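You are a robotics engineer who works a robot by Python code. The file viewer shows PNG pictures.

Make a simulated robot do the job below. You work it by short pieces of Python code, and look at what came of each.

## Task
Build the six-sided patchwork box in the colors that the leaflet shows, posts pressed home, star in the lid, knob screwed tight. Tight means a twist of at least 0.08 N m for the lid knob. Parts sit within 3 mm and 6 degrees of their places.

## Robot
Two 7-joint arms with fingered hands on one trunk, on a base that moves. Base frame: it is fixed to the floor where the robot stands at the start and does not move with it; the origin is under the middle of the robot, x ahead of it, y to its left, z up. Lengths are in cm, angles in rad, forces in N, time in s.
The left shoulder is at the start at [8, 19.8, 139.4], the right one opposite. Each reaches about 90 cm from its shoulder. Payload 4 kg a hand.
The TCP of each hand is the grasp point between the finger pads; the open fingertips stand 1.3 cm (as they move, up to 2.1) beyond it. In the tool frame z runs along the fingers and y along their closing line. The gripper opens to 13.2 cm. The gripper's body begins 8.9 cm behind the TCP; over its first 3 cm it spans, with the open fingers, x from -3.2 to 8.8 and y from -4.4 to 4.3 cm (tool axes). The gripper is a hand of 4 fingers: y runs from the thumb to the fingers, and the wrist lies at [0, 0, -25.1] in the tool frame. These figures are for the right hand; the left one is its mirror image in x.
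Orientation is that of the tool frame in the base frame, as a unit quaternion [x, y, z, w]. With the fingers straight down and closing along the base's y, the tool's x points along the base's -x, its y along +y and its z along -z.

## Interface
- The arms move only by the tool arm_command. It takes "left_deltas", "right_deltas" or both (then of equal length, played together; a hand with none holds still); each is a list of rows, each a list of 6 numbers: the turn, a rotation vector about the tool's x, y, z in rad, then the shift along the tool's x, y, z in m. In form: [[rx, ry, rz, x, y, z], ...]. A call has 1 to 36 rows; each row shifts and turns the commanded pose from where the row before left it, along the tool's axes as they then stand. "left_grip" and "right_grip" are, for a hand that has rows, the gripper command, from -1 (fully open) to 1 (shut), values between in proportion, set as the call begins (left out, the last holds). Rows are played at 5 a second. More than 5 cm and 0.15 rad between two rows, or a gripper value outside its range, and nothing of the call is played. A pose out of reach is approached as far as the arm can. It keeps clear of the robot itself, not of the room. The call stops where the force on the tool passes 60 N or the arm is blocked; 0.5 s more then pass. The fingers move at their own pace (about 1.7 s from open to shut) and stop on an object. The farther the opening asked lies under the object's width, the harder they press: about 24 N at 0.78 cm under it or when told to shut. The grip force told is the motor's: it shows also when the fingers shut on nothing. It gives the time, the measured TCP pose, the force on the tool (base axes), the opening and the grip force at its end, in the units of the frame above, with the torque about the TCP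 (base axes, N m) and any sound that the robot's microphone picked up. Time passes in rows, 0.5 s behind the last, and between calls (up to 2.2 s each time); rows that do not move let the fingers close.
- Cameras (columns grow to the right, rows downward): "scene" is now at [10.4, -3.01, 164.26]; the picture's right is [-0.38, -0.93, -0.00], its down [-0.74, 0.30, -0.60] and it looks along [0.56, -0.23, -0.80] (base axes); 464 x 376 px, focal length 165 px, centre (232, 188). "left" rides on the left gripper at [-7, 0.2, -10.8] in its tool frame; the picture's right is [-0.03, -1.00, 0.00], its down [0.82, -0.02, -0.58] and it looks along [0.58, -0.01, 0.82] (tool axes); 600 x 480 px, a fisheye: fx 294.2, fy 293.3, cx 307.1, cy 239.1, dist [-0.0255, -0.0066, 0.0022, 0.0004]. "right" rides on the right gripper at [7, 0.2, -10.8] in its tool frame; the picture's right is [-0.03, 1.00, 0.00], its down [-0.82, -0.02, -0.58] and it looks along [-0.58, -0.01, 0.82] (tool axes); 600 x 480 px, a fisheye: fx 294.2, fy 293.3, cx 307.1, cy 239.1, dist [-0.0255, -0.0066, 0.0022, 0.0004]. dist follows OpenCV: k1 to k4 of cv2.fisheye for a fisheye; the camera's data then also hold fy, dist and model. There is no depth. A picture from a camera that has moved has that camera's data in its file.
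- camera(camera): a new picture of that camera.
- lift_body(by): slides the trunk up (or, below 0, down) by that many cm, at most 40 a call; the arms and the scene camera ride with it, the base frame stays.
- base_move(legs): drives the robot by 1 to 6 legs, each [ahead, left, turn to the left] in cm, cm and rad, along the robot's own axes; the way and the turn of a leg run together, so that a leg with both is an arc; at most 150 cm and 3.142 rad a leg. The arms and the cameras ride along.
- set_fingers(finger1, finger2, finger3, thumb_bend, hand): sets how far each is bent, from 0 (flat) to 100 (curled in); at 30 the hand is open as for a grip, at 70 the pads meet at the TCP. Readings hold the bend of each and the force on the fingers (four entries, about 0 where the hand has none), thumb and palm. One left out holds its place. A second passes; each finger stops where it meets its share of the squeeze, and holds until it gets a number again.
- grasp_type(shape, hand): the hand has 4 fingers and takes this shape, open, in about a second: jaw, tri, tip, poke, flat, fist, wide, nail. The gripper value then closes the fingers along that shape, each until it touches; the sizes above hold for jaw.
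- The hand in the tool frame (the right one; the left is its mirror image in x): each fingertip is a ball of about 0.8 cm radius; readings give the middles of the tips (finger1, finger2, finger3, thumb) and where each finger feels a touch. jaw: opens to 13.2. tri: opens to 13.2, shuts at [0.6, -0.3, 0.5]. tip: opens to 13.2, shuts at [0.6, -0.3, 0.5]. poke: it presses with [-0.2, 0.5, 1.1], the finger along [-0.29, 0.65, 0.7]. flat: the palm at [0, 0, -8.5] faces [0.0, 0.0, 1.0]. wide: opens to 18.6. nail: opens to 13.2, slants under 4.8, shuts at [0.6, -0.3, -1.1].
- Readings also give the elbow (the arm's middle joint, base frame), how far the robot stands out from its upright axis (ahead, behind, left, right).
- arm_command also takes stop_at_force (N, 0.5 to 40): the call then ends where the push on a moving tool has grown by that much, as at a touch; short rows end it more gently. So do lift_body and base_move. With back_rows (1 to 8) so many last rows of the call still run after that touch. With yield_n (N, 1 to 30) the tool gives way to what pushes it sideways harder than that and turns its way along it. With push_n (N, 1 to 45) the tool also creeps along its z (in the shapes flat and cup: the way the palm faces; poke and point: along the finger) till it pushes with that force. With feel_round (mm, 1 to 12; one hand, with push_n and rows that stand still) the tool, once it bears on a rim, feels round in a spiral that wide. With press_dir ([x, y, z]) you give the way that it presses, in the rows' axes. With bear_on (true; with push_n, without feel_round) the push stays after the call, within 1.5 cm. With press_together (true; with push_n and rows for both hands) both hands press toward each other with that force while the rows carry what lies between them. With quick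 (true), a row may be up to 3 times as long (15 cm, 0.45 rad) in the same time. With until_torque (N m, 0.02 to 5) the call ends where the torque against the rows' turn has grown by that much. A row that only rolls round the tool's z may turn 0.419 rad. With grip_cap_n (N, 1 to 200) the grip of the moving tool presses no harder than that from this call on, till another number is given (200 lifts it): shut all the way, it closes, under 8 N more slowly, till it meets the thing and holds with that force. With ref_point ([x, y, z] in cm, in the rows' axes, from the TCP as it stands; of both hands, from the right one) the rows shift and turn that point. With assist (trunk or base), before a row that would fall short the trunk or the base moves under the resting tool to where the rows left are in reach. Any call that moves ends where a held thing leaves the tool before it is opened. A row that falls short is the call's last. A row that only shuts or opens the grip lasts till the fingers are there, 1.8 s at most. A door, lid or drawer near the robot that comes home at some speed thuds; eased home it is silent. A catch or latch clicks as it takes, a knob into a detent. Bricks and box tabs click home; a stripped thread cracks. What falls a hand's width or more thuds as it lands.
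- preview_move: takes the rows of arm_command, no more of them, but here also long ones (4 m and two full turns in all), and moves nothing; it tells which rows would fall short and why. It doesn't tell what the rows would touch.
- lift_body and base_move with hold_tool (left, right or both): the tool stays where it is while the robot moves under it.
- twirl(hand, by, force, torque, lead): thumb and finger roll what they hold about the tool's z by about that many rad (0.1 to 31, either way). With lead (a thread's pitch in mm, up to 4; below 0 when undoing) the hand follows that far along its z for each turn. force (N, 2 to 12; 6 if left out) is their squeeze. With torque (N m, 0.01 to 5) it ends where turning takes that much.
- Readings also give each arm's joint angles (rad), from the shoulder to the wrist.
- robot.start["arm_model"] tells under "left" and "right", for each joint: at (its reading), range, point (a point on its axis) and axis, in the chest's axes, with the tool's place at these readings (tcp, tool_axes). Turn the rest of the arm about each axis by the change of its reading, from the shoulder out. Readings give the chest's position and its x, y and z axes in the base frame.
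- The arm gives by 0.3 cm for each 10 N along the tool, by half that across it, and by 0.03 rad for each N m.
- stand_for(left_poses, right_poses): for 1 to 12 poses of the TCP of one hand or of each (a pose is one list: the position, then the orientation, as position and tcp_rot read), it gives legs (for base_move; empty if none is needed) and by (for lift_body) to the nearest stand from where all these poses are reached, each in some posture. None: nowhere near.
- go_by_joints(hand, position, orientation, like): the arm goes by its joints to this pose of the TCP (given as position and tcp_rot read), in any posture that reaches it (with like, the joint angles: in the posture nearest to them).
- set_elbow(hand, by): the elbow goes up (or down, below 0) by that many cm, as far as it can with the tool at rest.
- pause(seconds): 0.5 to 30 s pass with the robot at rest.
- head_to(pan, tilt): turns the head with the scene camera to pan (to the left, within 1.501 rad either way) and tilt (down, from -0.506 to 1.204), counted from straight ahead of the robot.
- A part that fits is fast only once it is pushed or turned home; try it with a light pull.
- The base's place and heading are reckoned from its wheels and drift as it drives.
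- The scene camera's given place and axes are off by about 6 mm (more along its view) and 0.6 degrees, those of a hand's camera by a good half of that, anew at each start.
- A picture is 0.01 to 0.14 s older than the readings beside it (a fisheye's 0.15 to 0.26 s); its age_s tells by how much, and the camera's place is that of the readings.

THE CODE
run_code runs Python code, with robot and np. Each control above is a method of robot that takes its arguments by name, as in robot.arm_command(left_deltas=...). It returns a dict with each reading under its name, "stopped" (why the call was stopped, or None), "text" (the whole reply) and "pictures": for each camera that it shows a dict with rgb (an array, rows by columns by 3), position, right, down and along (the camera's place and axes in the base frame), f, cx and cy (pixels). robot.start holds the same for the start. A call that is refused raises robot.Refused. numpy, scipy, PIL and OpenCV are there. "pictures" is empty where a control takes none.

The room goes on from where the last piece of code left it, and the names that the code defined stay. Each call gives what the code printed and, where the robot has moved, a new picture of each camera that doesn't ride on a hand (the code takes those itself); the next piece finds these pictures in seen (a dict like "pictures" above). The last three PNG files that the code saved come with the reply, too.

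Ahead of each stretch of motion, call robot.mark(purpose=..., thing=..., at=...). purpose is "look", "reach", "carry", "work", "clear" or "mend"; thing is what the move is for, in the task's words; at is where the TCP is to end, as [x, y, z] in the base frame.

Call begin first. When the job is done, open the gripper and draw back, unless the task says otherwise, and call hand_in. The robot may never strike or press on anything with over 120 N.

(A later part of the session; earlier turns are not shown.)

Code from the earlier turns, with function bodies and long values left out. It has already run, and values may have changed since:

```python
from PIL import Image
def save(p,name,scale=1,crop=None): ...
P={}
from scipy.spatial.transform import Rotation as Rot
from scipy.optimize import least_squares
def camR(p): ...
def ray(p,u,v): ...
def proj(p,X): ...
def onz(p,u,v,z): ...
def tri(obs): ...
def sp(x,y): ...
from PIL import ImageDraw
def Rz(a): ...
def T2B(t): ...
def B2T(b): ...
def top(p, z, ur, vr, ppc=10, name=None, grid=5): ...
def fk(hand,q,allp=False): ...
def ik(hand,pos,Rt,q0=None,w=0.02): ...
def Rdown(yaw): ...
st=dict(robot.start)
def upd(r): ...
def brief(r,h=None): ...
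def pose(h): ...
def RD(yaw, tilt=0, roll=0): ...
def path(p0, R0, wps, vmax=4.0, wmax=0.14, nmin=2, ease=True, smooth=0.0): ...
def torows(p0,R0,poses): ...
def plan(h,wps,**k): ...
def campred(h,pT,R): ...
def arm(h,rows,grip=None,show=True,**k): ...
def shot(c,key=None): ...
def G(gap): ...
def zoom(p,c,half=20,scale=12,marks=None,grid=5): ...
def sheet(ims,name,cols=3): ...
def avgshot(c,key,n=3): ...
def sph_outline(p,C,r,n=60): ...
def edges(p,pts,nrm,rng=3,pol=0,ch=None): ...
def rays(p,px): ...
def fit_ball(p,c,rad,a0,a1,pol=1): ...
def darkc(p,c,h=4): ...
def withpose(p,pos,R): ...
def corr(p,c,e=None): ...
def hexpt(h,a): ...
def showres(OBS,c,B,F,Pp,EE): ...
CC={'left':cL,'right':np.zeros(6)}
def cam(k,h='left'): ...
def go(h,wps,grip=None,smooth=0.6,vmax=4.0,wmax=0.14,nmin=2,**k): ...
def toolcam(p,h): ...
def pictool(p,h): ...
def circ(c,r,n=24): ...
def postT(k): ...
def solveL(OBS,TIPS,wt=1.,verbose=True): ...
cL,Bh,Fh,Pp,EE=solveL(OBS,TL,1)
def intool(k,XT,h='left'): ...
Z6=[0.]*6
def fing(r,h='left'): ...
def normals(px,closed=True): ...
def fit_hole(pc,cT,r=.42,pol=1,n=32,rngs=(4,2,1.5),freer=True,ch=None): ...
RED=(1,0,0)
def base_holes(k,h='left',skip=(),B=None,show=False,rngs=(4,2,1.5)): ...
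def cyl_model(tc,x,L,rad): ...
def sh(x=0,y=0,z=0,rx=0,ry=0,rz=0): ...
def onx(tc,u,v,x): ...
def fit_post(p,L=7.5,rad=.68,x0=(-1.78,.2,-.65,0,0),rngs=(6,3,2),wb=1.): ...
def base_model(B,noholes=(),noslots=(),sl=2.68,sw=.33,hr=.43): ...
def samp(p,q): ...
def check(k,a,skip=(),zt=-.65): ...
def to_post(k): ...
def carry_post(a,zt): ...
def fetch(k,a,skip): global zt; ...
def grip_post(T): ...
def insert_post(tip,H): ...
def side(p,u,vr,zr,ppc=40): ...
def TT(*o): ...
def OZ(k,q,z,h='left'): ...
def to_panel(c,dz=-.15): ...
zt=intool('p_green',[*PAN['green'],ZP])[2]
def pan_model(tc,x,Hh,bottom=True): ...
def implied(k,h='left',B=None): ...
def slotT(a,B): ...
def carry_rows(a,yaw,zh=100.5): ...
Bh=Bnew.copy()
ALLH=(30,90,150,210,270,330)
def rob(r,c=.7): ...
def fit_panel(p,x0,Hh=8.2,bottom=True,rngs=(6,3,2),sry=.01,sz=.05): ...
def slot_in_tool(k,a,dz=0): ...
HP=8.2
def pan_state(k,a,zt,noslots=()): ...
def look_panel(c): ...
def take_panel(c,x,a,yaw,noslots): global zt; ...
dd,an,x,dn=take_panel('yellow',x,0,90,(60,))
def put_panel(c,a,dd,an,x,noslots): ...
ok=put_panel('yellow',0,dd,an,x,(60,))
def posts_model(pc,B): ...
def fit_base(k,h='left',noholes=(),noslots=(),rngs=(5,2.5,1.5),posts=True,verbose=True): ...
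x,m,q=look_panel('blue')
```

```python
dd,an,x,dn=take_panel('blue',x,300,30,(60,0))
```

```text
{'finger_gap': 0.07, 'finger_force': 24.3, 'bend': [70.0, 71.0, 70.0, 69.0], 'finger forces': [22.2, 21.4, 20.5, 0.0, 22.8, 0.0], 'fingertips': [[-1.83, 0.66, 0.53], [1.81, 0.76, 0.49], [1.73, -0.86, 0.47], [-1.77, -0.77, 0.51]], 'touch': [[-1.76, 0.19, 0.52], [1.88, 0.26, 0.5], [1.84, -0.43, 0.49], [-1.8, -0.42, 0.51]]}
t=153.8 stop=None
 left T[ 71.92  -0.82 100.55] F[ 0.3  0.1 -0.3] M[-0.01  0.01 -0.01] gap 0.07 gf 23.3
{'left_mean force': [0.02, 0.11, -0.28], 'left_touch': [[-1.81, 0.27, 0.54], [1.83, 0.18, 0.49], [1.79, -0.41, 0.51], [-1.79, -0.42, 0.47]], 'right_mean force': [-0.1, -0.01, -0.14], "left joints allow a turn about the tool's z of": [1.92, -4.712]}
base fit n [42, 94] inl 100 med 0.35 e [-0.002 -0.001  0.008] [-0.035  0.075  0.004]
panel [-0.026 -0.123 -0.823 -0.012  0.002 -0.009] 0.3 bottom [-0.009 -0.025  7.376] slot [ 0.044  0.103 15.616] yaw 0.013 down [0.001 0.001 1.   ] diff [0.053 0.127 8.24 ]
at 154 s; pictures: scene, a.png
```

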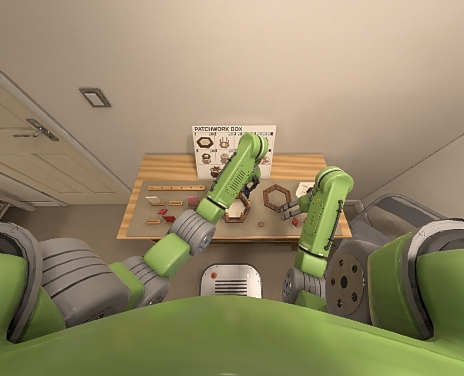

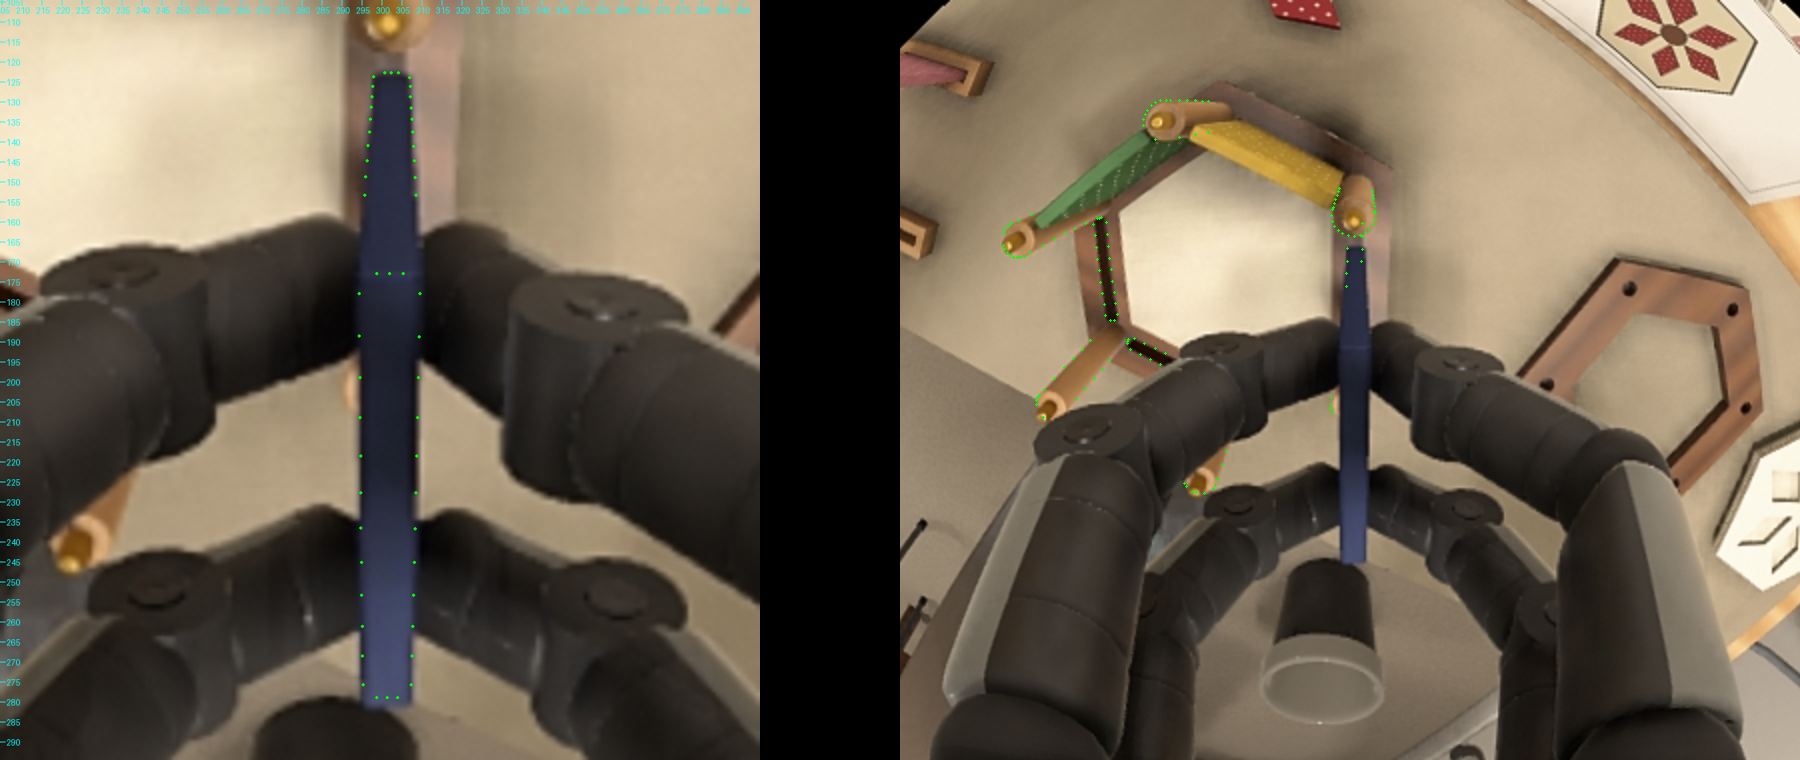

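```python
ok=put_panel('blue',300,dd,an,x,(60,0));assert ok
p=to_panel('pink',0.);x,m,q=look_panel('pink')
```

```text
base fit n [49, 79] inl 112 med 0.22 e [-0.003  0.     0.003] [-0.068  0.056 -0.072]
low diff [-0.031 -0.027  0.535] 0.007
t=160.7 stop=stopped in row 11 (left hand): the force on the tool changed by as much as was asked; the commanded pose now lies on the row's line, as far along as the tool got
 left T[71.9  -0.68 91.34] F[0.2 0.1 2.2] M[ 0.04 -0.01 -0.04] gap 0.08 gf 24.4
{'left_touch': [[-1.79, 0.29, 0.53], [1.85, 0.2, 0.45], [1.76, -0.36, 0.46], [-1.81, -0.41, 0.46]], "left joints allow a turn about the tool's z of": [1.92, -4.189], 'stopped in row 11 (left hand)': "the force on the tool changed by as much as was asked; the commanded pose now lies on the row's line, as far along as the tool got"}
travel 1.52 want 1.54
base fit n [48, 78] inl 108 med 0.27 e [-0.002 -0.001  0.005] [-0.149  0.007  0.05 ]
slot [0.029 0.015 6.39 ] bottom [-0.009 -0.025  7.376]
t=165.4 stop=None
 left T[72.21 25.39 90.52] F[0.1 0.4 0.3] M[ 0.01  0.   -0.04] gap 2.65 gf 0.1
{'left_mean force': [0.18, 0.0, -0.48], 'right_mean force': [0.06, 0.14, 0.34], "left joints allow a turn about the tool's z of": [2.269, -3.84]}
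pred [ 0.072  0.16  -0.925] fit [-0.089  0.049 -0.948 -0.016  0.001  0.007] 0.43
at 165 s; pictures: scene, l.png, g.png
```

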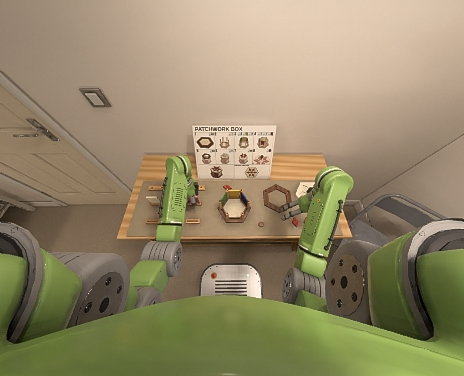

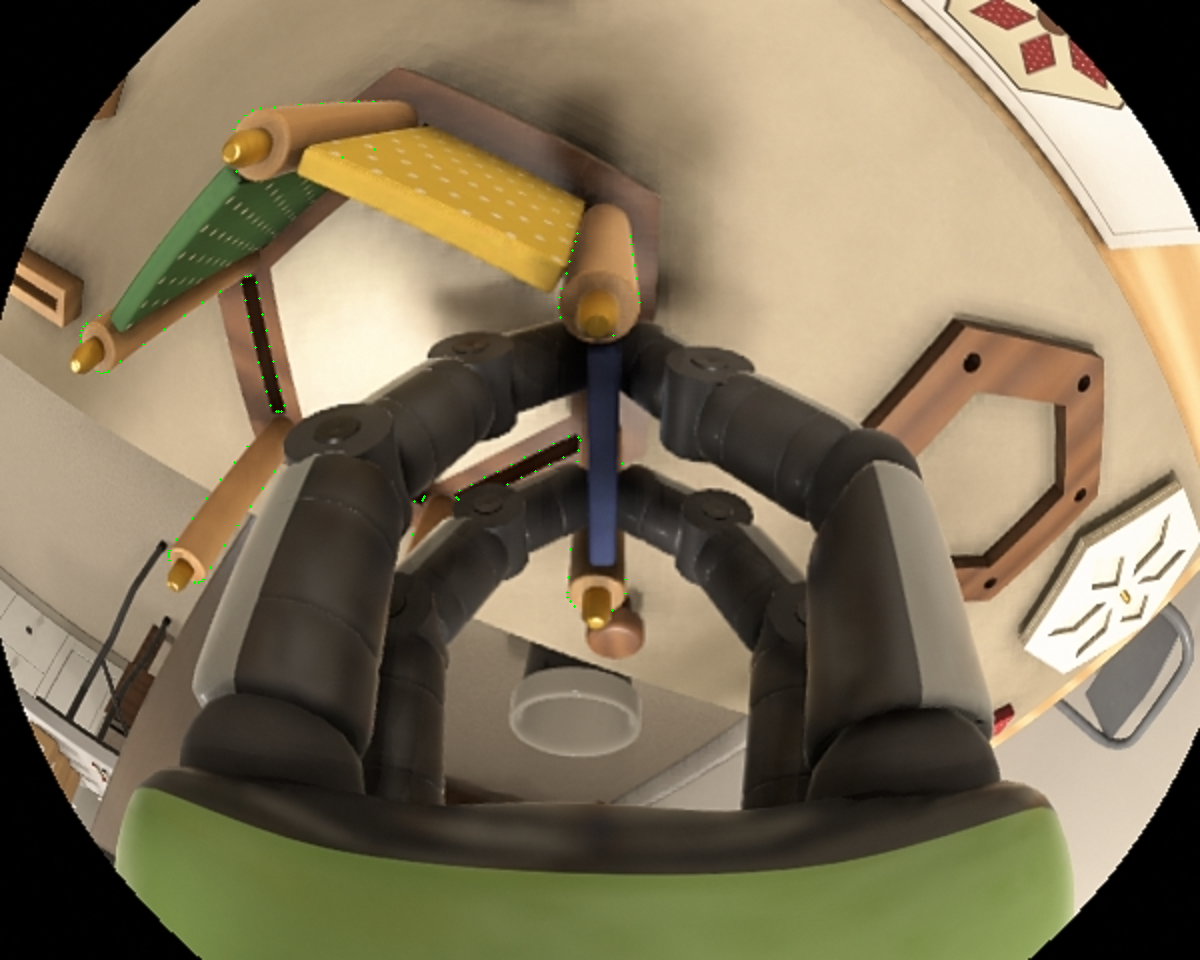

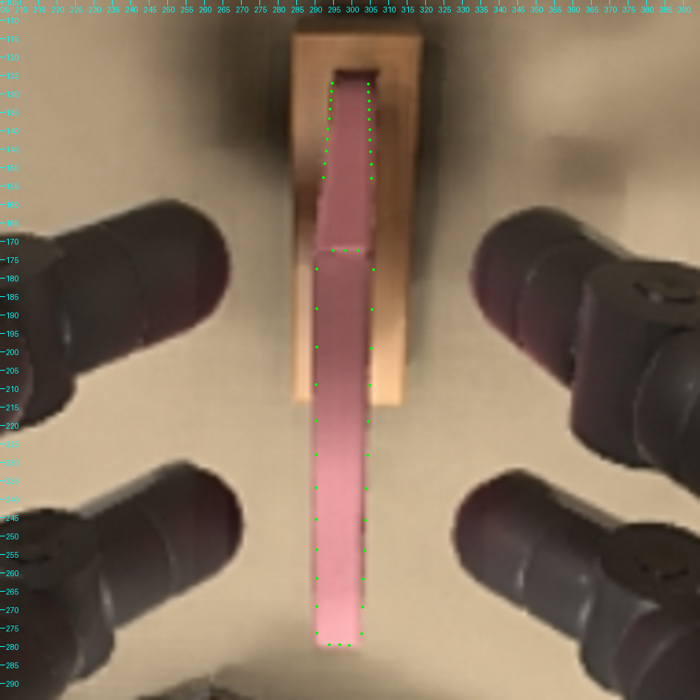

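```python
dd,an,x,dn=take_panel('pink',x,120,30,(60,0,300))
```

```text
{'finger_gap': 0.0, 'finger_force': 24.2, 'bend': [69.0, 70.0, 71.0, 70.0], 'finger forces': [22.3, 21.8, 20.1, 0.2, 23.8, 0.1], 'fingertips': [[-1.81, 0.93, 0.52], [1.84, 0.84, 0.52], [1.77, -0.68, 0.48], [-1.75, -0.59, 0.5]], 'touch': [[-1.88, 0.49, 0.52], [1.8, 0.36, 0.46], [1.94, -0.16, 0.54], [-1.72, -0.15, 0.48]]}
t=171.8 stop=None
 left T[ 66.14   9.42 100.47] F[-0.   0.5 -0.7] M[-0.02  0.01  0.  ] gap 0.0 gf 24.5
{'left_mean force': [0.01, -0.3, -0.49], 'left_touch': [[-1.89, 0.48, 0.51], [1.88, 0.41, 0.53], [1.89, -0.22, 0.5], [-1.77, -0.04, 0.49]], 'right_mean force': [-0.09, -0.13, -0.05], "left joints allow a turn about the tool's z of": [1.571, -4.712]}
base fit n [22, 88] inl 93 med 0.29 e [-0.    -0.001 -0.001] [-0.048  0.022  0.046]
panel [-0.052  0.154 -0.982  0.01  -0.003 -0.033] 0.29 bottom [-0.077  0.07   7.218] slot [-0.018  0.249 15.597] yaw 0.039 down [-0.004  0.002  1.   ] diff [0.059 0.179 8.379]
at 172 s; pictures: scene, a.png
```

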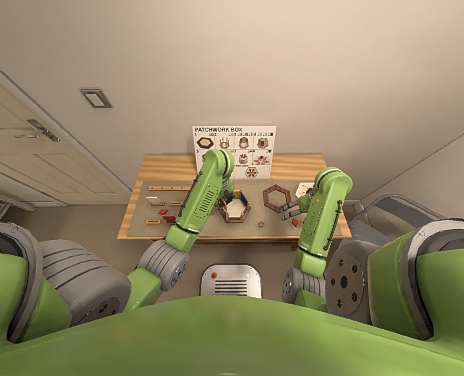

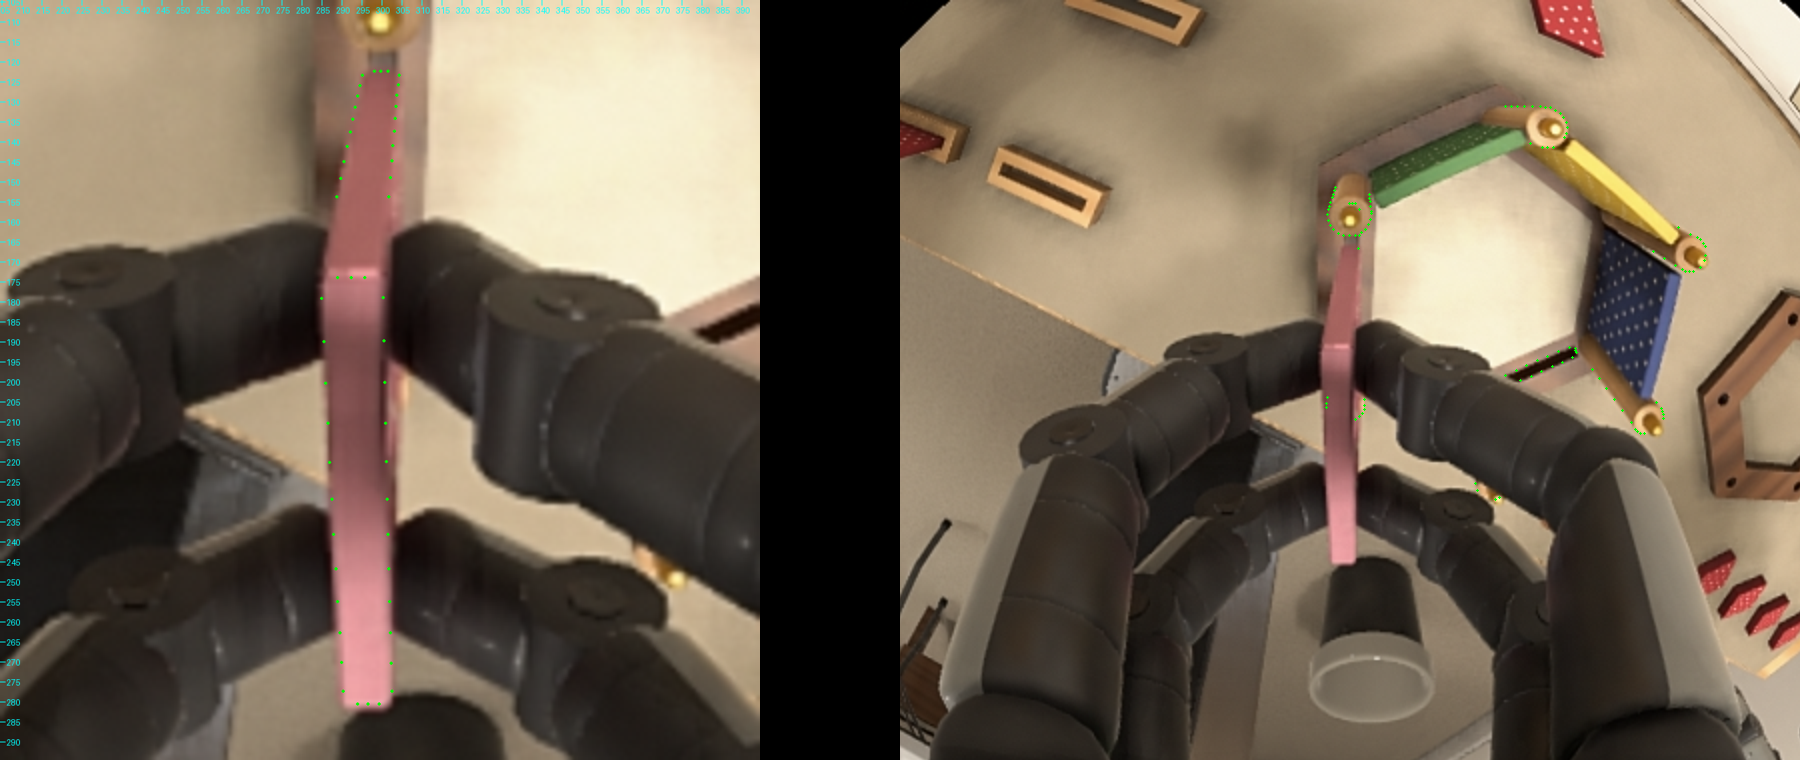

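```python
def put_panel(c,a,dd,an,x,noslots):
    bt=x[:3]+Rot.from_rotvec(x[3:6]).as_matrix()@[0,0,HP]
    n=int(np.ceil((dd[2]-.6-.3)/.5));dz=(dd[2]-.6-.3)/n
    rows=[sh(.6*dd[0],.6*dd[1],.1,rz=an*.5),sh(.4*dd[0],.4*dd[1],.2,rz=an*.4)]+[sh(z=dz)]*n+[Z6]*3
    r=arm('left',rows,stop_at_force=2.5,show=False);assert not r['stopped'],r['stopped']
    k='m_'+c;avgshot('left',k,2);fit_base(k,noholes=ALLH,noslots=noslots).save('l.png');s,an2,dn=slot_in_tool(k,a);d2=s-bt;da=an2-x[5];print('low diff',d2,round(da,3))
    assert np.abs(d2[:2]).max()<.45 and abs(da)<.04
    z0=st['left_position'][2]
    r=arm('left',[sh(d2[0],d2[1],.05,rz=da if abs(da)>.012 else 0),sh(z=.15)]+[sh(z=.25)]*9,stop_at_force=7);tr=z0-r['left_position'][2];print('travel',round(tr,2),'want',round(d2[2]+1,2))
    k='n_'+c;avgshot('left',k,2);im=fit_base(k,noholes=ALLH,noslots=noslots);im.save('l.png');print('slot',slot_in_tool(k,a)[0],'bottom',bt)
    return abs(tr-d2[2]-1)<.3
ok=put_panel('pink',120,dd,an,x,(60,0,300,120));assert ok
p=to_panel('cream',0.);x,m,q=look_panel('cream')
```

```text
base fit n [18, 69] inl 73 med 0.27 e [-0.002 -0.001  0.002] [-0.083 -0.026  0.135]
low diff [0.019 0.011 0.608] 0.005
t=178.5 stop=stopped in row 10 (left hand): the force on the tool changed by as much as was asked; the commanded pose now lies on the row's line, as far along as the tool got
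 left T[65.89  9.65 91.22] F[-1.4 -0.3  2.5] M[ 0.05  0.   -0.01] gap 0.0 gf 23.9
{'left_touch': [[-1.83, 0.5, 0.48], [1.81, 0.45, 0.49], [1.94, -0.19, 0.48], [-1.8, -0.12, 0.5]], "left joints allow a turn about the tool's z of": [1.745, -4.538], 'stopped in row 10 (left hand)': "the force on the tool changed by as much as was asked; the commanded pose now lies on the row's line, as far along as the tool got"}
travel 1.52 want 1.61
base fit n [23, 58] inl 72 med 0.26 e [ 0.001 -0.002  0.002] [-0.222  0.048  0.084]
slot [-0.017  0.122  6.299] bottom [-0.077  0.07   7.218]
t=183.9 stop=None
 left T[72.66 45.31 90.58] F[-0.2 -0.6 -0.1] M[ 0.   -0.01 -0.01] gap 2.87 gf 0.1
{'left_mean force': [-0.15, -0.15, 0.0], 'right_mean force': [-0.03, 0.1, -0.21], "left joints allow a turn about the tool's z of": [1.92, -4.189]}
pred [ 0.065  0.1   -0.72 ] fit [ 0.162  0.171 -0.71  -0.003 -0.001  0.01 ] 0.2
at 184 s; pictures: scene, l.png, g.png
```

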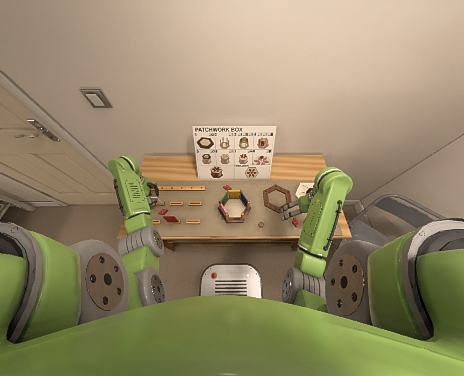

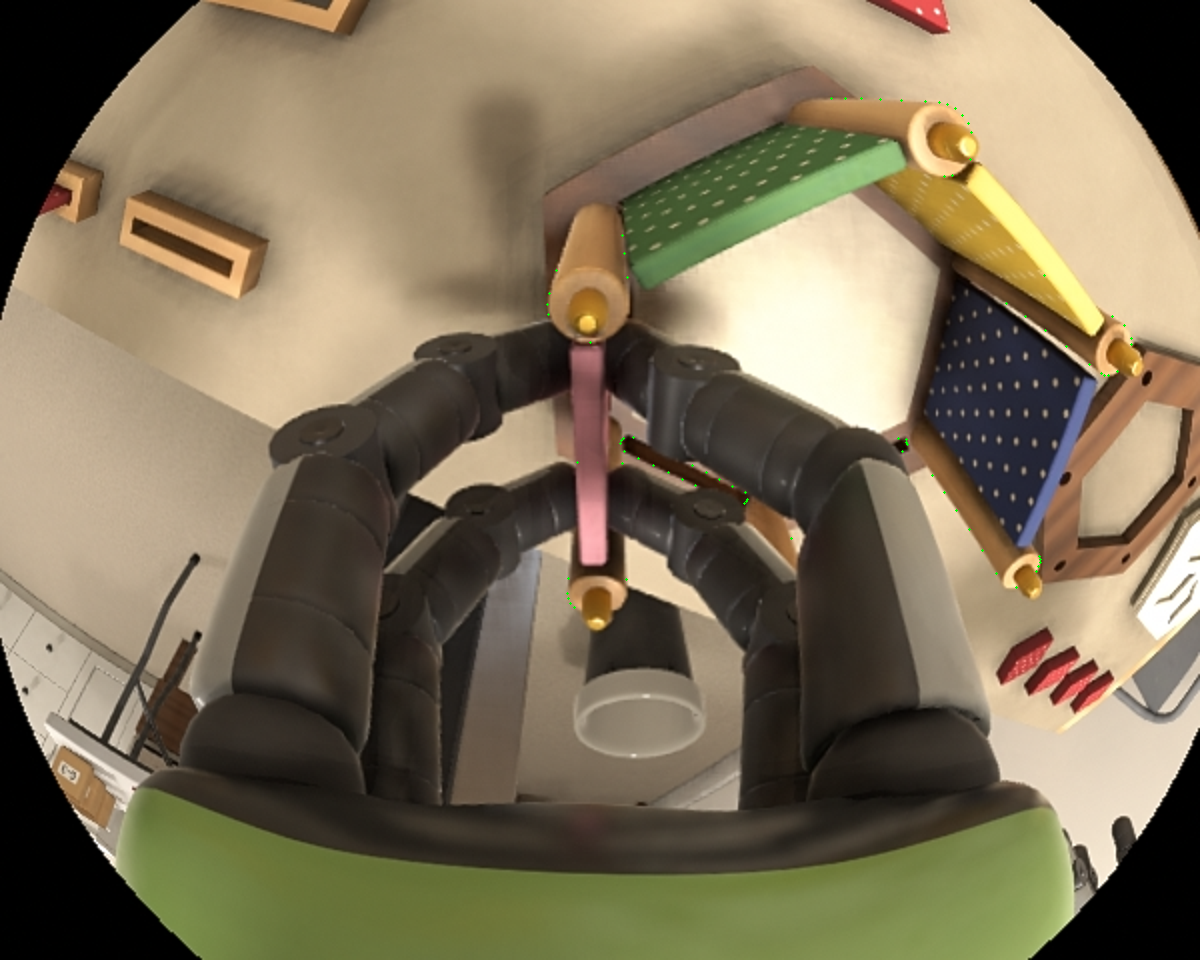

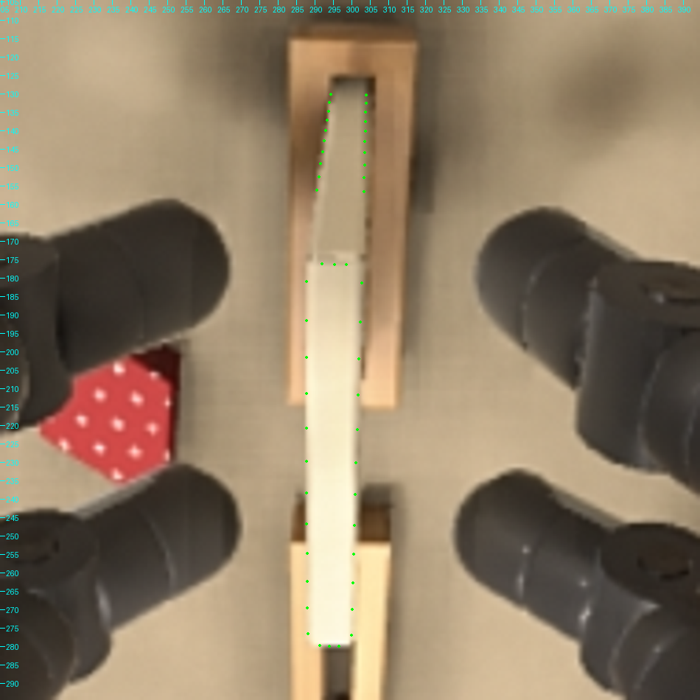

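```python
dd,an,x,dn=take_panel('cream',x,240,150,(60,0,300,120))
```

```text
{'finger_gap': 0.18, 'finger_force': 23.5, 'bend': [70.0, 70.0, 71.0, 70.0], 'finger forces': [18.8, 18.5, 17.5, 0.1, 20.2, 0.1], 'fingertips': [[-1.79, 0.86, 0.41], [1.84, 0.77, 0.38], [1.8, -0.77, 0.35], [-1.84, -0.71, 0.54]], 'touch': [[-1.9, 0.36, 0.39], [1.84, 0.36, 0.45], [1.81, -0.27, 0.36], [-1.76, -0.19, 0.54]]}
t=191.4 stop=None
 left T[ 65.79  -0.84 100.79] F[ 0.8  0.5 -0.3] M[-0.01 -0.01  0.  ] gap 0.19 gf 23.6
{'left_mean force': [-0.03, -0.29, 0.1], 'left_touch': [[-1.78, 0.33, 0.41], [1.76, 0.27, 0.4], [1.78, -0.34, 0.41], [-1.87, -0.2, 0.47]], 'right_mean force': [-0.04, 0.06, -0.07], "left joints allow a turn about the tool's z of": [4.014, -2.443]}
base fit n [35, 89] inl 105 med 0.26 e [ 0.002 -0.001  0.   ] [-0.046 -0.121  0.054]
panel [ 0.047  0.056 -0.701  0.009  0.    -0.013] 0.56 bottom [ 0.048 -0.019  7.499] slot [ 0.12  -0.218 15.981] yaw 0.015 down [0.005 0.    1.   ] diff [ 0.073 -0.199  8.482]
at 191 s; pictures: scene, a.png
```

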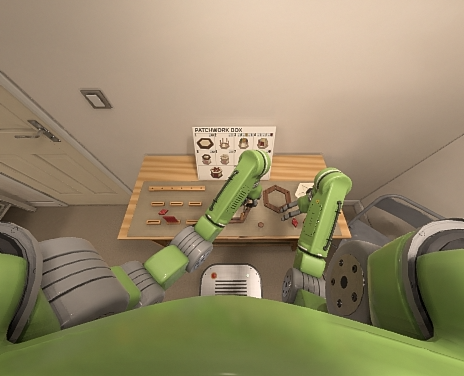

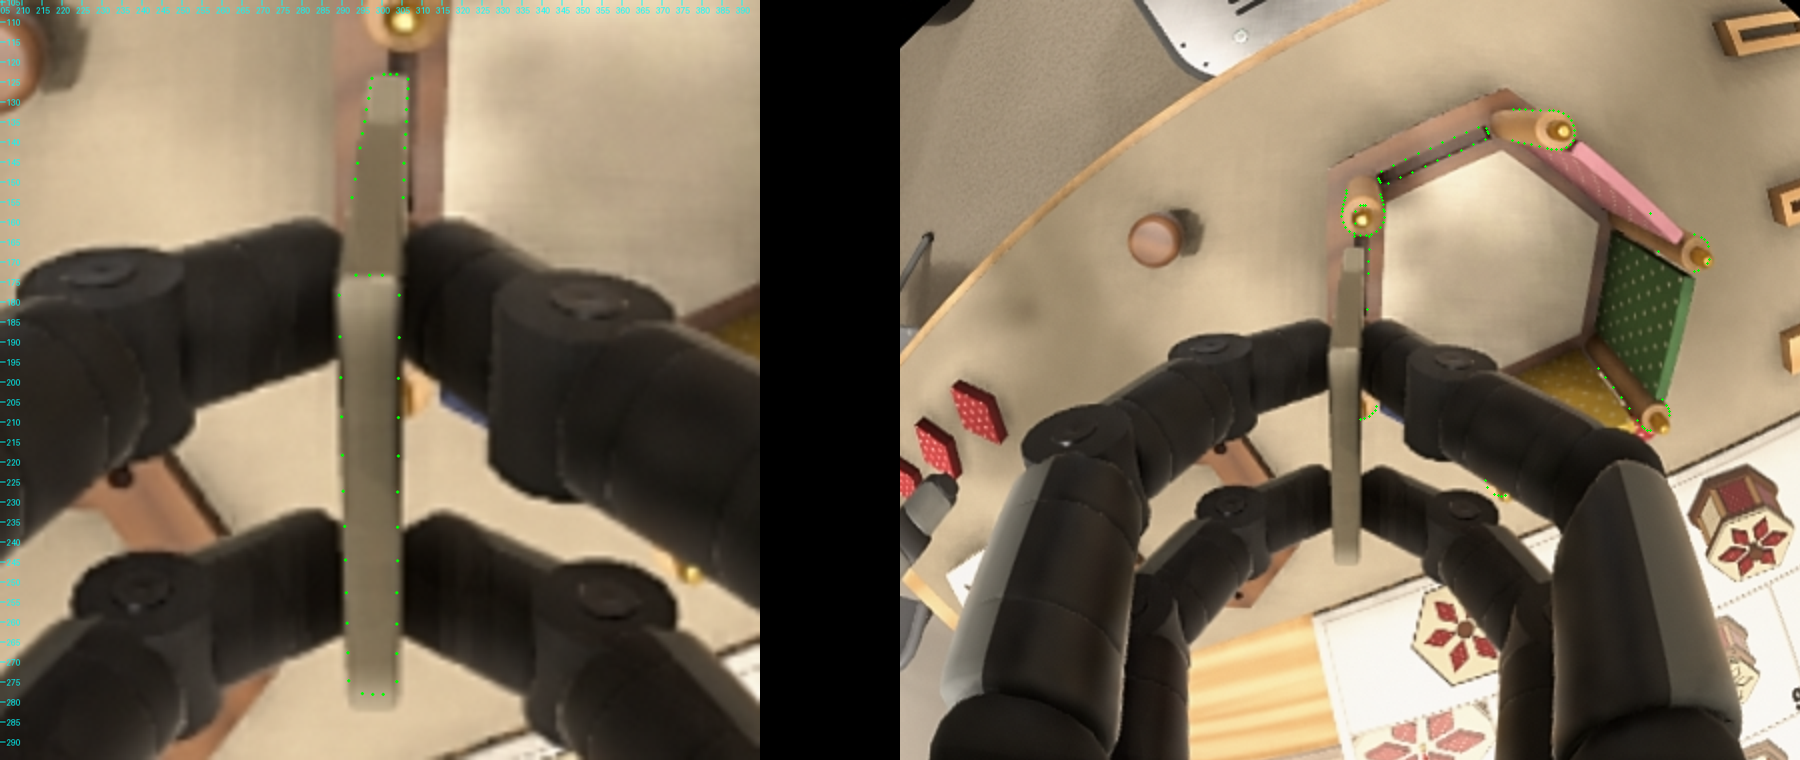

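```python
PW=5.24
x,m,im,bt,R=fit_panel(P['k_cream'],[0,0.05,-.85,0.01,0,-.013],HP,rngs=(6,4,2),sry=.01,sz=.1);c,an_,dn=slot_in_tool('k_cream',240);dd=c-bt;an=an_-x[5];print(x,m,bt,dd,an)
assert np.abs(dd[:2]).max()<.35
ok=put_panel('cream',240,dd,an,x,(60,0,300,120,240));assert ok
p=to_panel('red',0.);x,m,q=look_panel('red')
```

```text
[-0.036  0.042 -0.993  0.008  0.006 -0.015] 0.5471120472717367 [ 0.013 -0.023  7.207] [ 0.107 -0.195  8.774] 0.016898253180030444
base fit n [20, 80] inl 90 med 0.22 e [0.001 0.001 0.001] [-0.043 -0.006  0.043]
low diff [0.02  0.291 0.516] 0.006
t=198.2 stop=stopped in row 10 (left hand): the force on the tool changed by as much as was asked; the commanded pose now lies on the row's line, as far along as the tool got
 left T[66.05 -0.86 91.32] F[-0.7 -0.3  1.2] M[ 0.05  0.01 -0.02] gap 0.24 gf 23.7
{'left_touch': [[-1.9, 0.41, 0.46], [1.83, 0.25, 0.46], [1.93, -0.35, 0.43], [-1.86, -0.17, 0.37]], "left joints allow a turn about the tool's z of": [4.014, -2.094], 'stopped in row 10 (left hand)': "the force on the tool changed by as much as was asked; the commanded pose now lies on the row's line, as far along as the tool got"}
travel 1.16 want 1.52
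base fit n [20, 73] inl 84 med 0.25 e [0.    0.002 0.   ] [-0.072 -0.028 -0.006]
slot [-0.066 -0.076  6.414] bottom [ 0.013 -0.023  7.207]
Traceback (most recent call last):
  File "code62", line 5, in <module>
    ok=put_panel('cream',240,dd,an,x,(60,0,300,120,240));assert ok
                                                                ^^
AssertionError
at 198 s; pictures: scene, l.png
```

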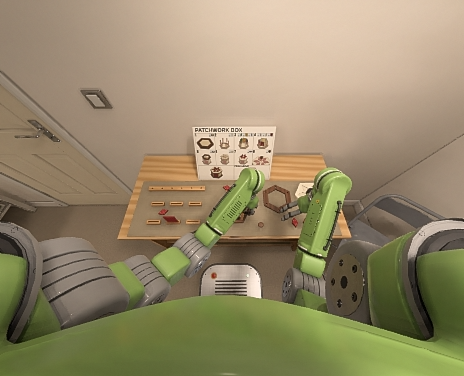

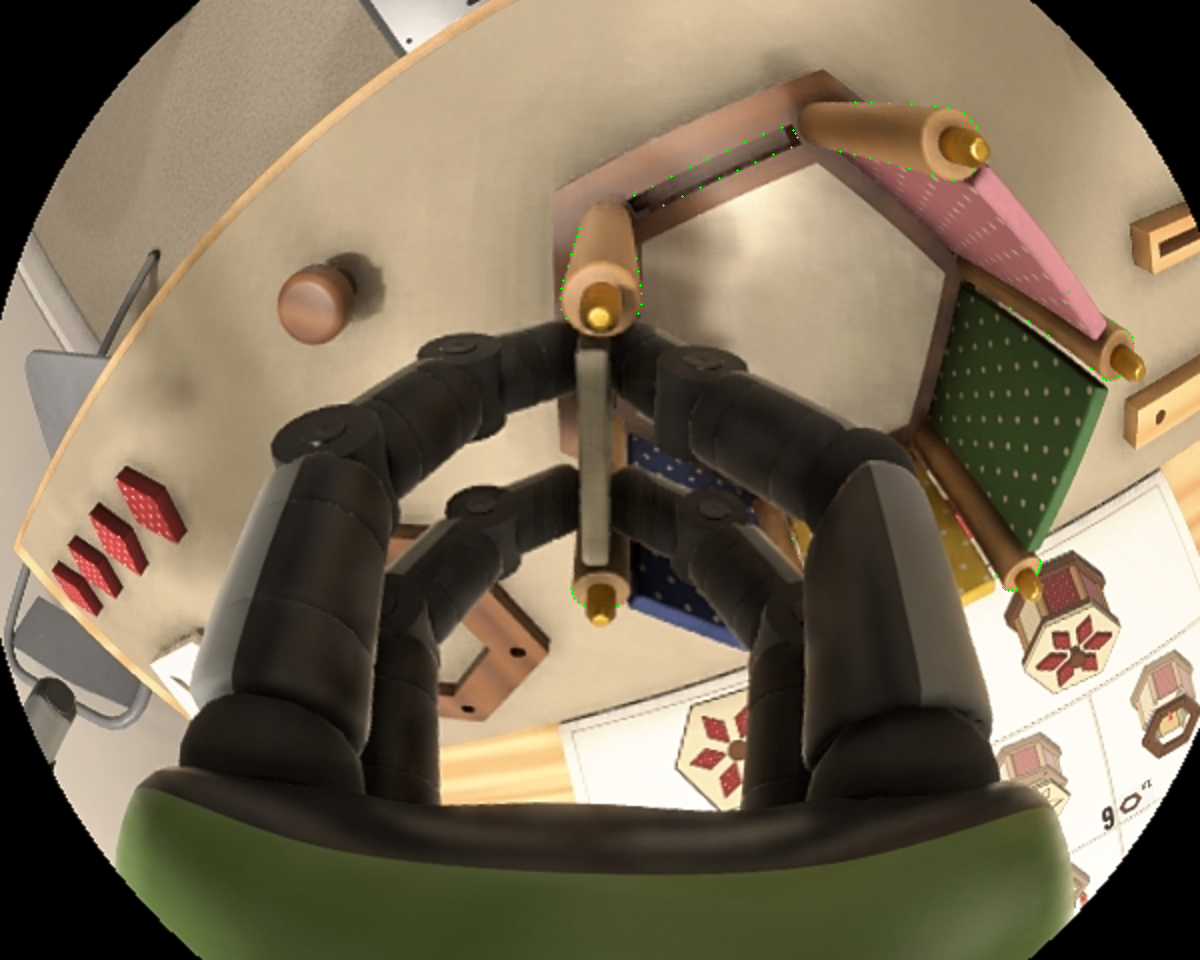

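```python
p=to_panel('red',0.);x,m,q=look_panel('red');zg=st['left_position'][2]
assert m<.6 and np.abs((x[:3]-q)[:2]).max()<.35
dd,an,x,dn=take_panel('red',x,180,90,(60,0,300,120,240))
```

```text
t=203.6 stop=None
 left T[62.41 35.27 90.22] F[-1.6  0.8 -0.6] M[ 0.01 -0.02 -0.02] gap 2.8 gf 0.0
{'left_mean force': [-0.03, 0.21, -0.03], 'right_mean force': [0.24, -0.36, 0.15], "left joints allow a turn about the tool's z of": [1.92, -4.189]}
pred [ 0.083 -0.008 -1.115] fit [-0.039  0.118 -1.13   0.008 -0.     0.01 ] 0.56
{'finger_gap': 0.22, 'finger_force': 24.1, 'bend': [70.0, 69.0, 71.0, 71.0], 'finger forces': [21.4, 21.4, 21.2, 0.0, 21.6, 0.1], 'fingertips': [[-1.8, 1.07, 0.46], [1.81, 1.03, 0.43], [1.75, -0.65, 0.37], [-1.77, -0.6, 0.48]], 'touch': [[-1.81, 0.51, 0.43], [1.81, 0.54, 0.35], [1.79, -0.08, 0.36], [-1.84, -0.08, 0.43]]}
t=208.4 stop=stopped in row 8 (right hand): the arm was blocked; the commanded pose is now the measured one
 left T[ 62.43  33.79 100.41] F[ 0.6 -0.2  0.1] M[-0.03 -0.   -0.02] gap 0.22 gf 24.5
{'left_touch': [[-1.75, 0.57, 0.36], [1.8, 0.48, 0.42], [1.84, -0.11, 0.41], [-1.87, -0.1, 0.36]], "left joints allow a turn about the tool's z of": [0.0, -4.538], 'the left upper arm leant on something, up to 61 N': '', 'hardest press of base, trunk or arm so far': '58 N', 'stops so far': 1, 'stopped in row 8 (right hand)': 'the arm was blocked; the commanded pose is now the measured one'}
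Traceback (most recent call last):
  File "code63", line 4, in <module>
    dd,an,x,dn=take_panel('red',x,180,90,(60,0,300,120,240))
               ~~~~~~~~~~^^^^^^^^^^^^^^^^^^^^^^^^^^^^^^^^^^^
  File "code54", line 11, in take_panel
    r=arm('left',rows);assert not r['stopped']
                              ^^^^^^^^^^^^^^^^
AssertionError
at 208 s; hardest press of base, trunk or arm so far: 58 N; pictures: scene, g.png
```

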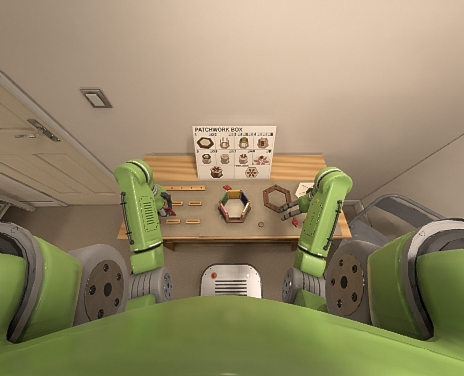

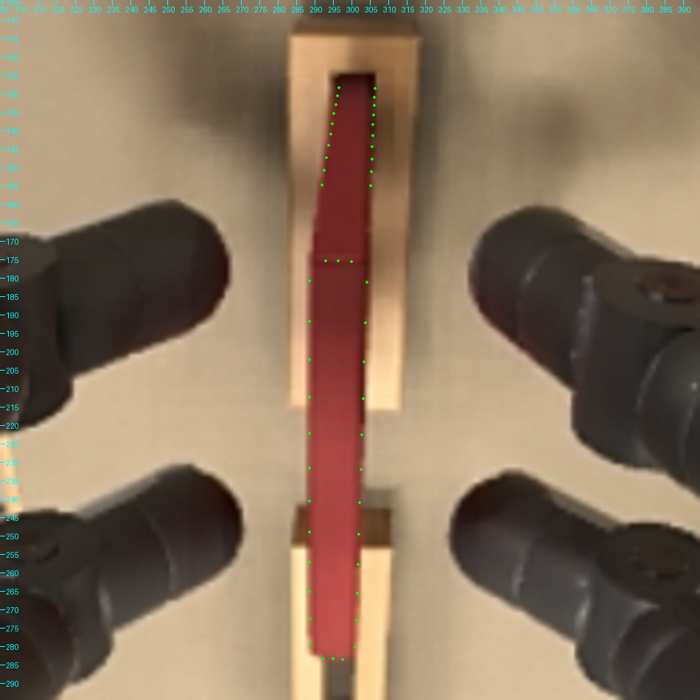

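```python
print(st['text'])
def armpts(h):
    q=st[h+'_joint angles'];pos,R,pts,axs=fk(h,q,True);return np.array(pts+[pos])
print(armpts('left'));print(armpts('right'))
p=shot('scene');save(p,'a.png',3)
```

```text
time_s: 208.4
left_position: [70.59, 7.52, 100.41]
left_tcp_rot: [-0.558, 0.83, -0.002, 0.003]
left_contact_force: [0.5, -0.4, 0.1]
left_torque: [-0.03, 0.01, -0.02]
left_finger_gap: 0.22
left_finger_force: 24.5
left_shape: tri
left_bend: [70.0, 70.0, 71.0, 71.0]
left_finger forces: [21.6, 21.3, 21.3, 0.0, 21.7, 0.0]
left_fingertips: [[-1.8, 1.07, 0.46], [1.81, 1.03, 0.43], [1.75, -0.65, 0.37], [-1.77, -0.6, 0.48]]
left_touch: [[-1.75, 0.57, 0.36], [1.8, 0.48, 0.42], [1.84, -0.11, 0.41], [-1.87, -0.1, 0.36]]
left_joint angles: [0.248, -0.744, 1.279, 1.463, 2.04, 2.644, -1.335]
left_elbow: [41.36, 12.05, 116.06]
right_position: [46.43, -44.1, 98.62]
right_tcp_rot: [0.199, 0.98, 0.001, 0.0]
right_contact_force: [0.4, 0.2, 0.2]
right_torque: [0.04, 0.0, -0.02]
right_finger_gap: 13.19
right_finger_force: 0.0
right_shape: jaw
right_bend: [30.0, 30.0, 30.0, 30.0]
right_finger forces: [0.1, 0.0, 0.1, 0.1, 0.1, 0.1]
right_fingertips: [[1.83, 7.39, 0.53], [-1.78, 7.38, 0.48], [-1.8, -7.46, 0.48], [1.84, -7.38, 0.51]]
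right_joint angles: [0.36, -0.628, 1.012, 1.651, 1.925, 2.775, -0.005]
right_elbow: [25.72, -24.07, 113.33]
left joints allow a turn about the tool's z of: [0.0, -4.538]
the left upper arm leant on something, up to 61 N
trunk travel left (down, up): [-82.1, 1.9]
robot x, y, heading: [25.81, -2.62, -0.399]
stands out: [42.2, 27.5, 36.5, 38.1]
chest position: [26.19, -3.0, 141.21]
chest axes: [[0.9209, -0.3899, -0.0011], [0.3899, 0.9209, -0.0002], [0.0011, -0.0003, 1.0]]
head pan, tilt: [0.0, 1.051]
hardest press of base, trunk or arm so far: 58 N
stops so far: 1
stopped in row 8 (right hand): the arm was blocked; the commanded pose is now the measured one
[[  7.83   19.84   10.02 ]
 [  7.843  19.83    0.01 ]
 [ -3.172  17.028 -12.353]
 [  8.153  19.88  -24.956]
 [ 18.213  22.428 -24.174]
 [ 36.512  27.074 -15.555]
 [ 36.559  27.09  -22.555]
 [ 36.696  27.117 -40.694]]
[[  7.83  -19.67   10.04 ]
 [  7.84  -19.68    0.03 ]
 [ -1.378 -16.205 -13.566]
 [  7.655 -19.611 -27.782]
 [ 17.336 -23.249 -26.618]
 [ 34.683 -29.787 -17.299]
 [ 34.673 -29.786 -24.299]
 [ 34.652 -29.793 -42.429]]
at 208 s; hardest press of base, trunk or arm so far: 58 N; pictures: a.png
```

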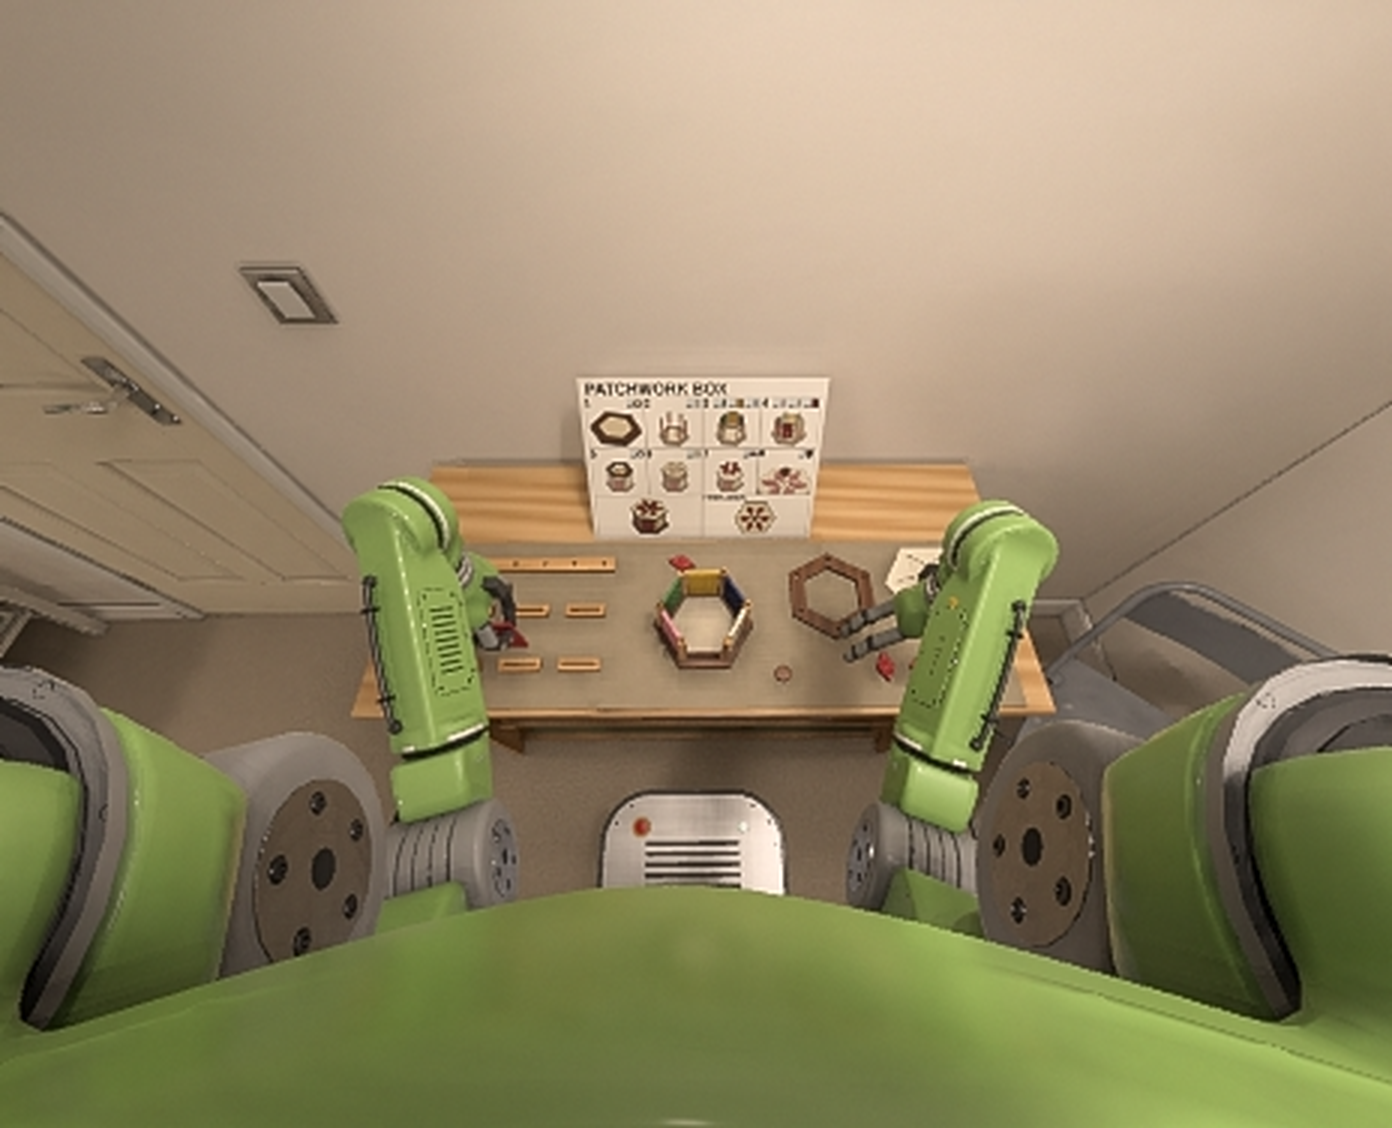

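```python
def chestf(pB): return np.array(st['chest axes'])@(np.asarray(pB)-np.array(st['chest position']))
def midjoint(h,poses):
    q=np.array(st[h+'_joint angles']);out=[];Rc=np.array(st['chest axes'])
    for p,R in poses:
        q,e=ik(h,chestf(p),Rc@R,q,.05);pts=fk(h,q,True)[2];out.append(np.r_[pts[2][:2],q[:2],q[5:],e])
    return np.array(out)
s=slotT(180,Bh);Rt=RD(np.pi/2+Bh[3]);zh=Bh[2]+7.5+HP+zt+.8
p0,R0=pose('left')
ps=path(p0,R0,[(T2B(a),Rt) for a in([68,30,100.8],[68,18,101.8],[s[0]+.5,s[1]+1.5,102],[s[0],s[1],101.6],[s[0],s[1],zh])],vmax=3.3,smooth=.5)
print(midjoint('left',ps).round(2));rows=torows(p0,R0,ps)+[Z6]*3
print(robot.preview_move(left_deltas=rows)['text'])
```

```text
[[-2.73 17.54  0.21 -0.7   2.65 -1.31  0.  ]
 [-1.79 18.29  0.16 -0.62  2.67 -1.27  0.  ]
 [-0.73 19.04  0.09 -0.54  2.68 -1.22  0.  ]
 [-0.44 19.75  0.01 -0.52  2.71 -1.15  0.  ]
 [-0.25 20.47 -0.08 -0.51  2.73 -1.09  0.  ]
 [ 0.18 21.13 -0.17 -0.48  2.76 -1.02  0.  ]
 [ 0.64 21.69 -0.25 -0.46  2.78 -0.96  0.  ]
 [ 0.91 22.27 -0.34 -0.45  2.8  -0.89  0.  ]
 [ 1.23 22.82 -0.43 -0.45  2.81 -0.82  0.  ]
 [ 1.72 23.27 -0.51 -0.43  2.81 -0.73  0.  ]
 [ 2.48 23.44 -0.59 -0.4   2.81 -0.65  0.  ]
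 [ 3.13 23.26 -0.63 -0.36  2.79 -0.59  0.  ]
 [ 3.41 23.14 -0.64 -0.34  2.77 -0.56  0.  ]]
every row is in reach
left fingertips at the last pose, as now bent (base frame): [[59.6, -17.8, 100.0], [58.2, -21.1, 100.0], [59.7, -21.7, 100.0], [61.1, -18.4, 100.0]]
at 208 s; hardest press of base, trunk or arm so far: 58 N; pictures: scene
```

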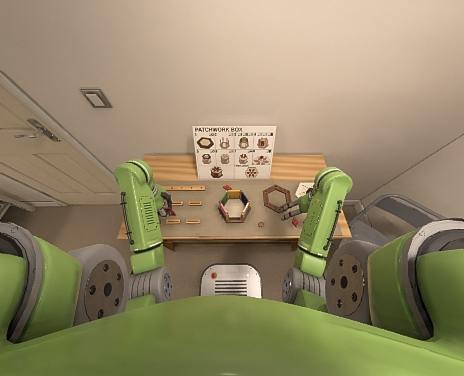

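```python
robot.mark(purpose='carry',thing='red panel',at=T2B([s[0],s[1],91.0]).tolist())
r=arm('left',rows);print(r['left_joint angles'],r['chest position'])
avgshot('left','k_red',2);dd,an,x,dn=pan_state('k_red',180,zt,(60,0,300,120,240))
```

```text
t=209.6 stop=stopped in row 1 (left hand): the arm was blocked (upper arm on the robot's body); the commanded pose is now the measured one
 left T[ 62.4   33.76 100.43] F[ 0.4 -0.1  0.1] M[ 0.03  0.03 -0.02] gap 0.26 gf 24.1
{'left_touch': [[-1.77, 0.52, 0.44], [1.8, 0.46, 0.44], [1.92, -0.15, 0.49], [-1.78, -0.04, 0.4]], "left joints allow a turn about the tool's z of": [0.0, -4.538], 'the left upper arm leant on something, up to 67 N': '', 'hardest press of base, trunk or arm so far': '67 N', 'stops so far': 2, 'stopped in row 1 (left hand)': "the arm was blocked (upper arm on the robot's body); the commanded pose is now the measured one"}
[0.248, -0.744, 1.281, 1.464, 2.04, 2.644, -1.335] [26.15, -3.02, 141.21]
base fit n [11, 81] inl 53 med 0.61 e [-0.003  0.002 -0.006] [ 0.093 -0.078  0.158]
panel [-0.001  0.238 -1.167  0.021 -0.003 -0.003] 0.37 bottom [-0.026  0.069  7.031] slot [29.201 -0.189 15.804] yaw 0.002 down [-0.     0.007  1.   ] diff [29.227 -0.258  8.773]
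at 210 s; hardest press of base, trunk or arm so far: 67 N; pictures: scene, a.png
```

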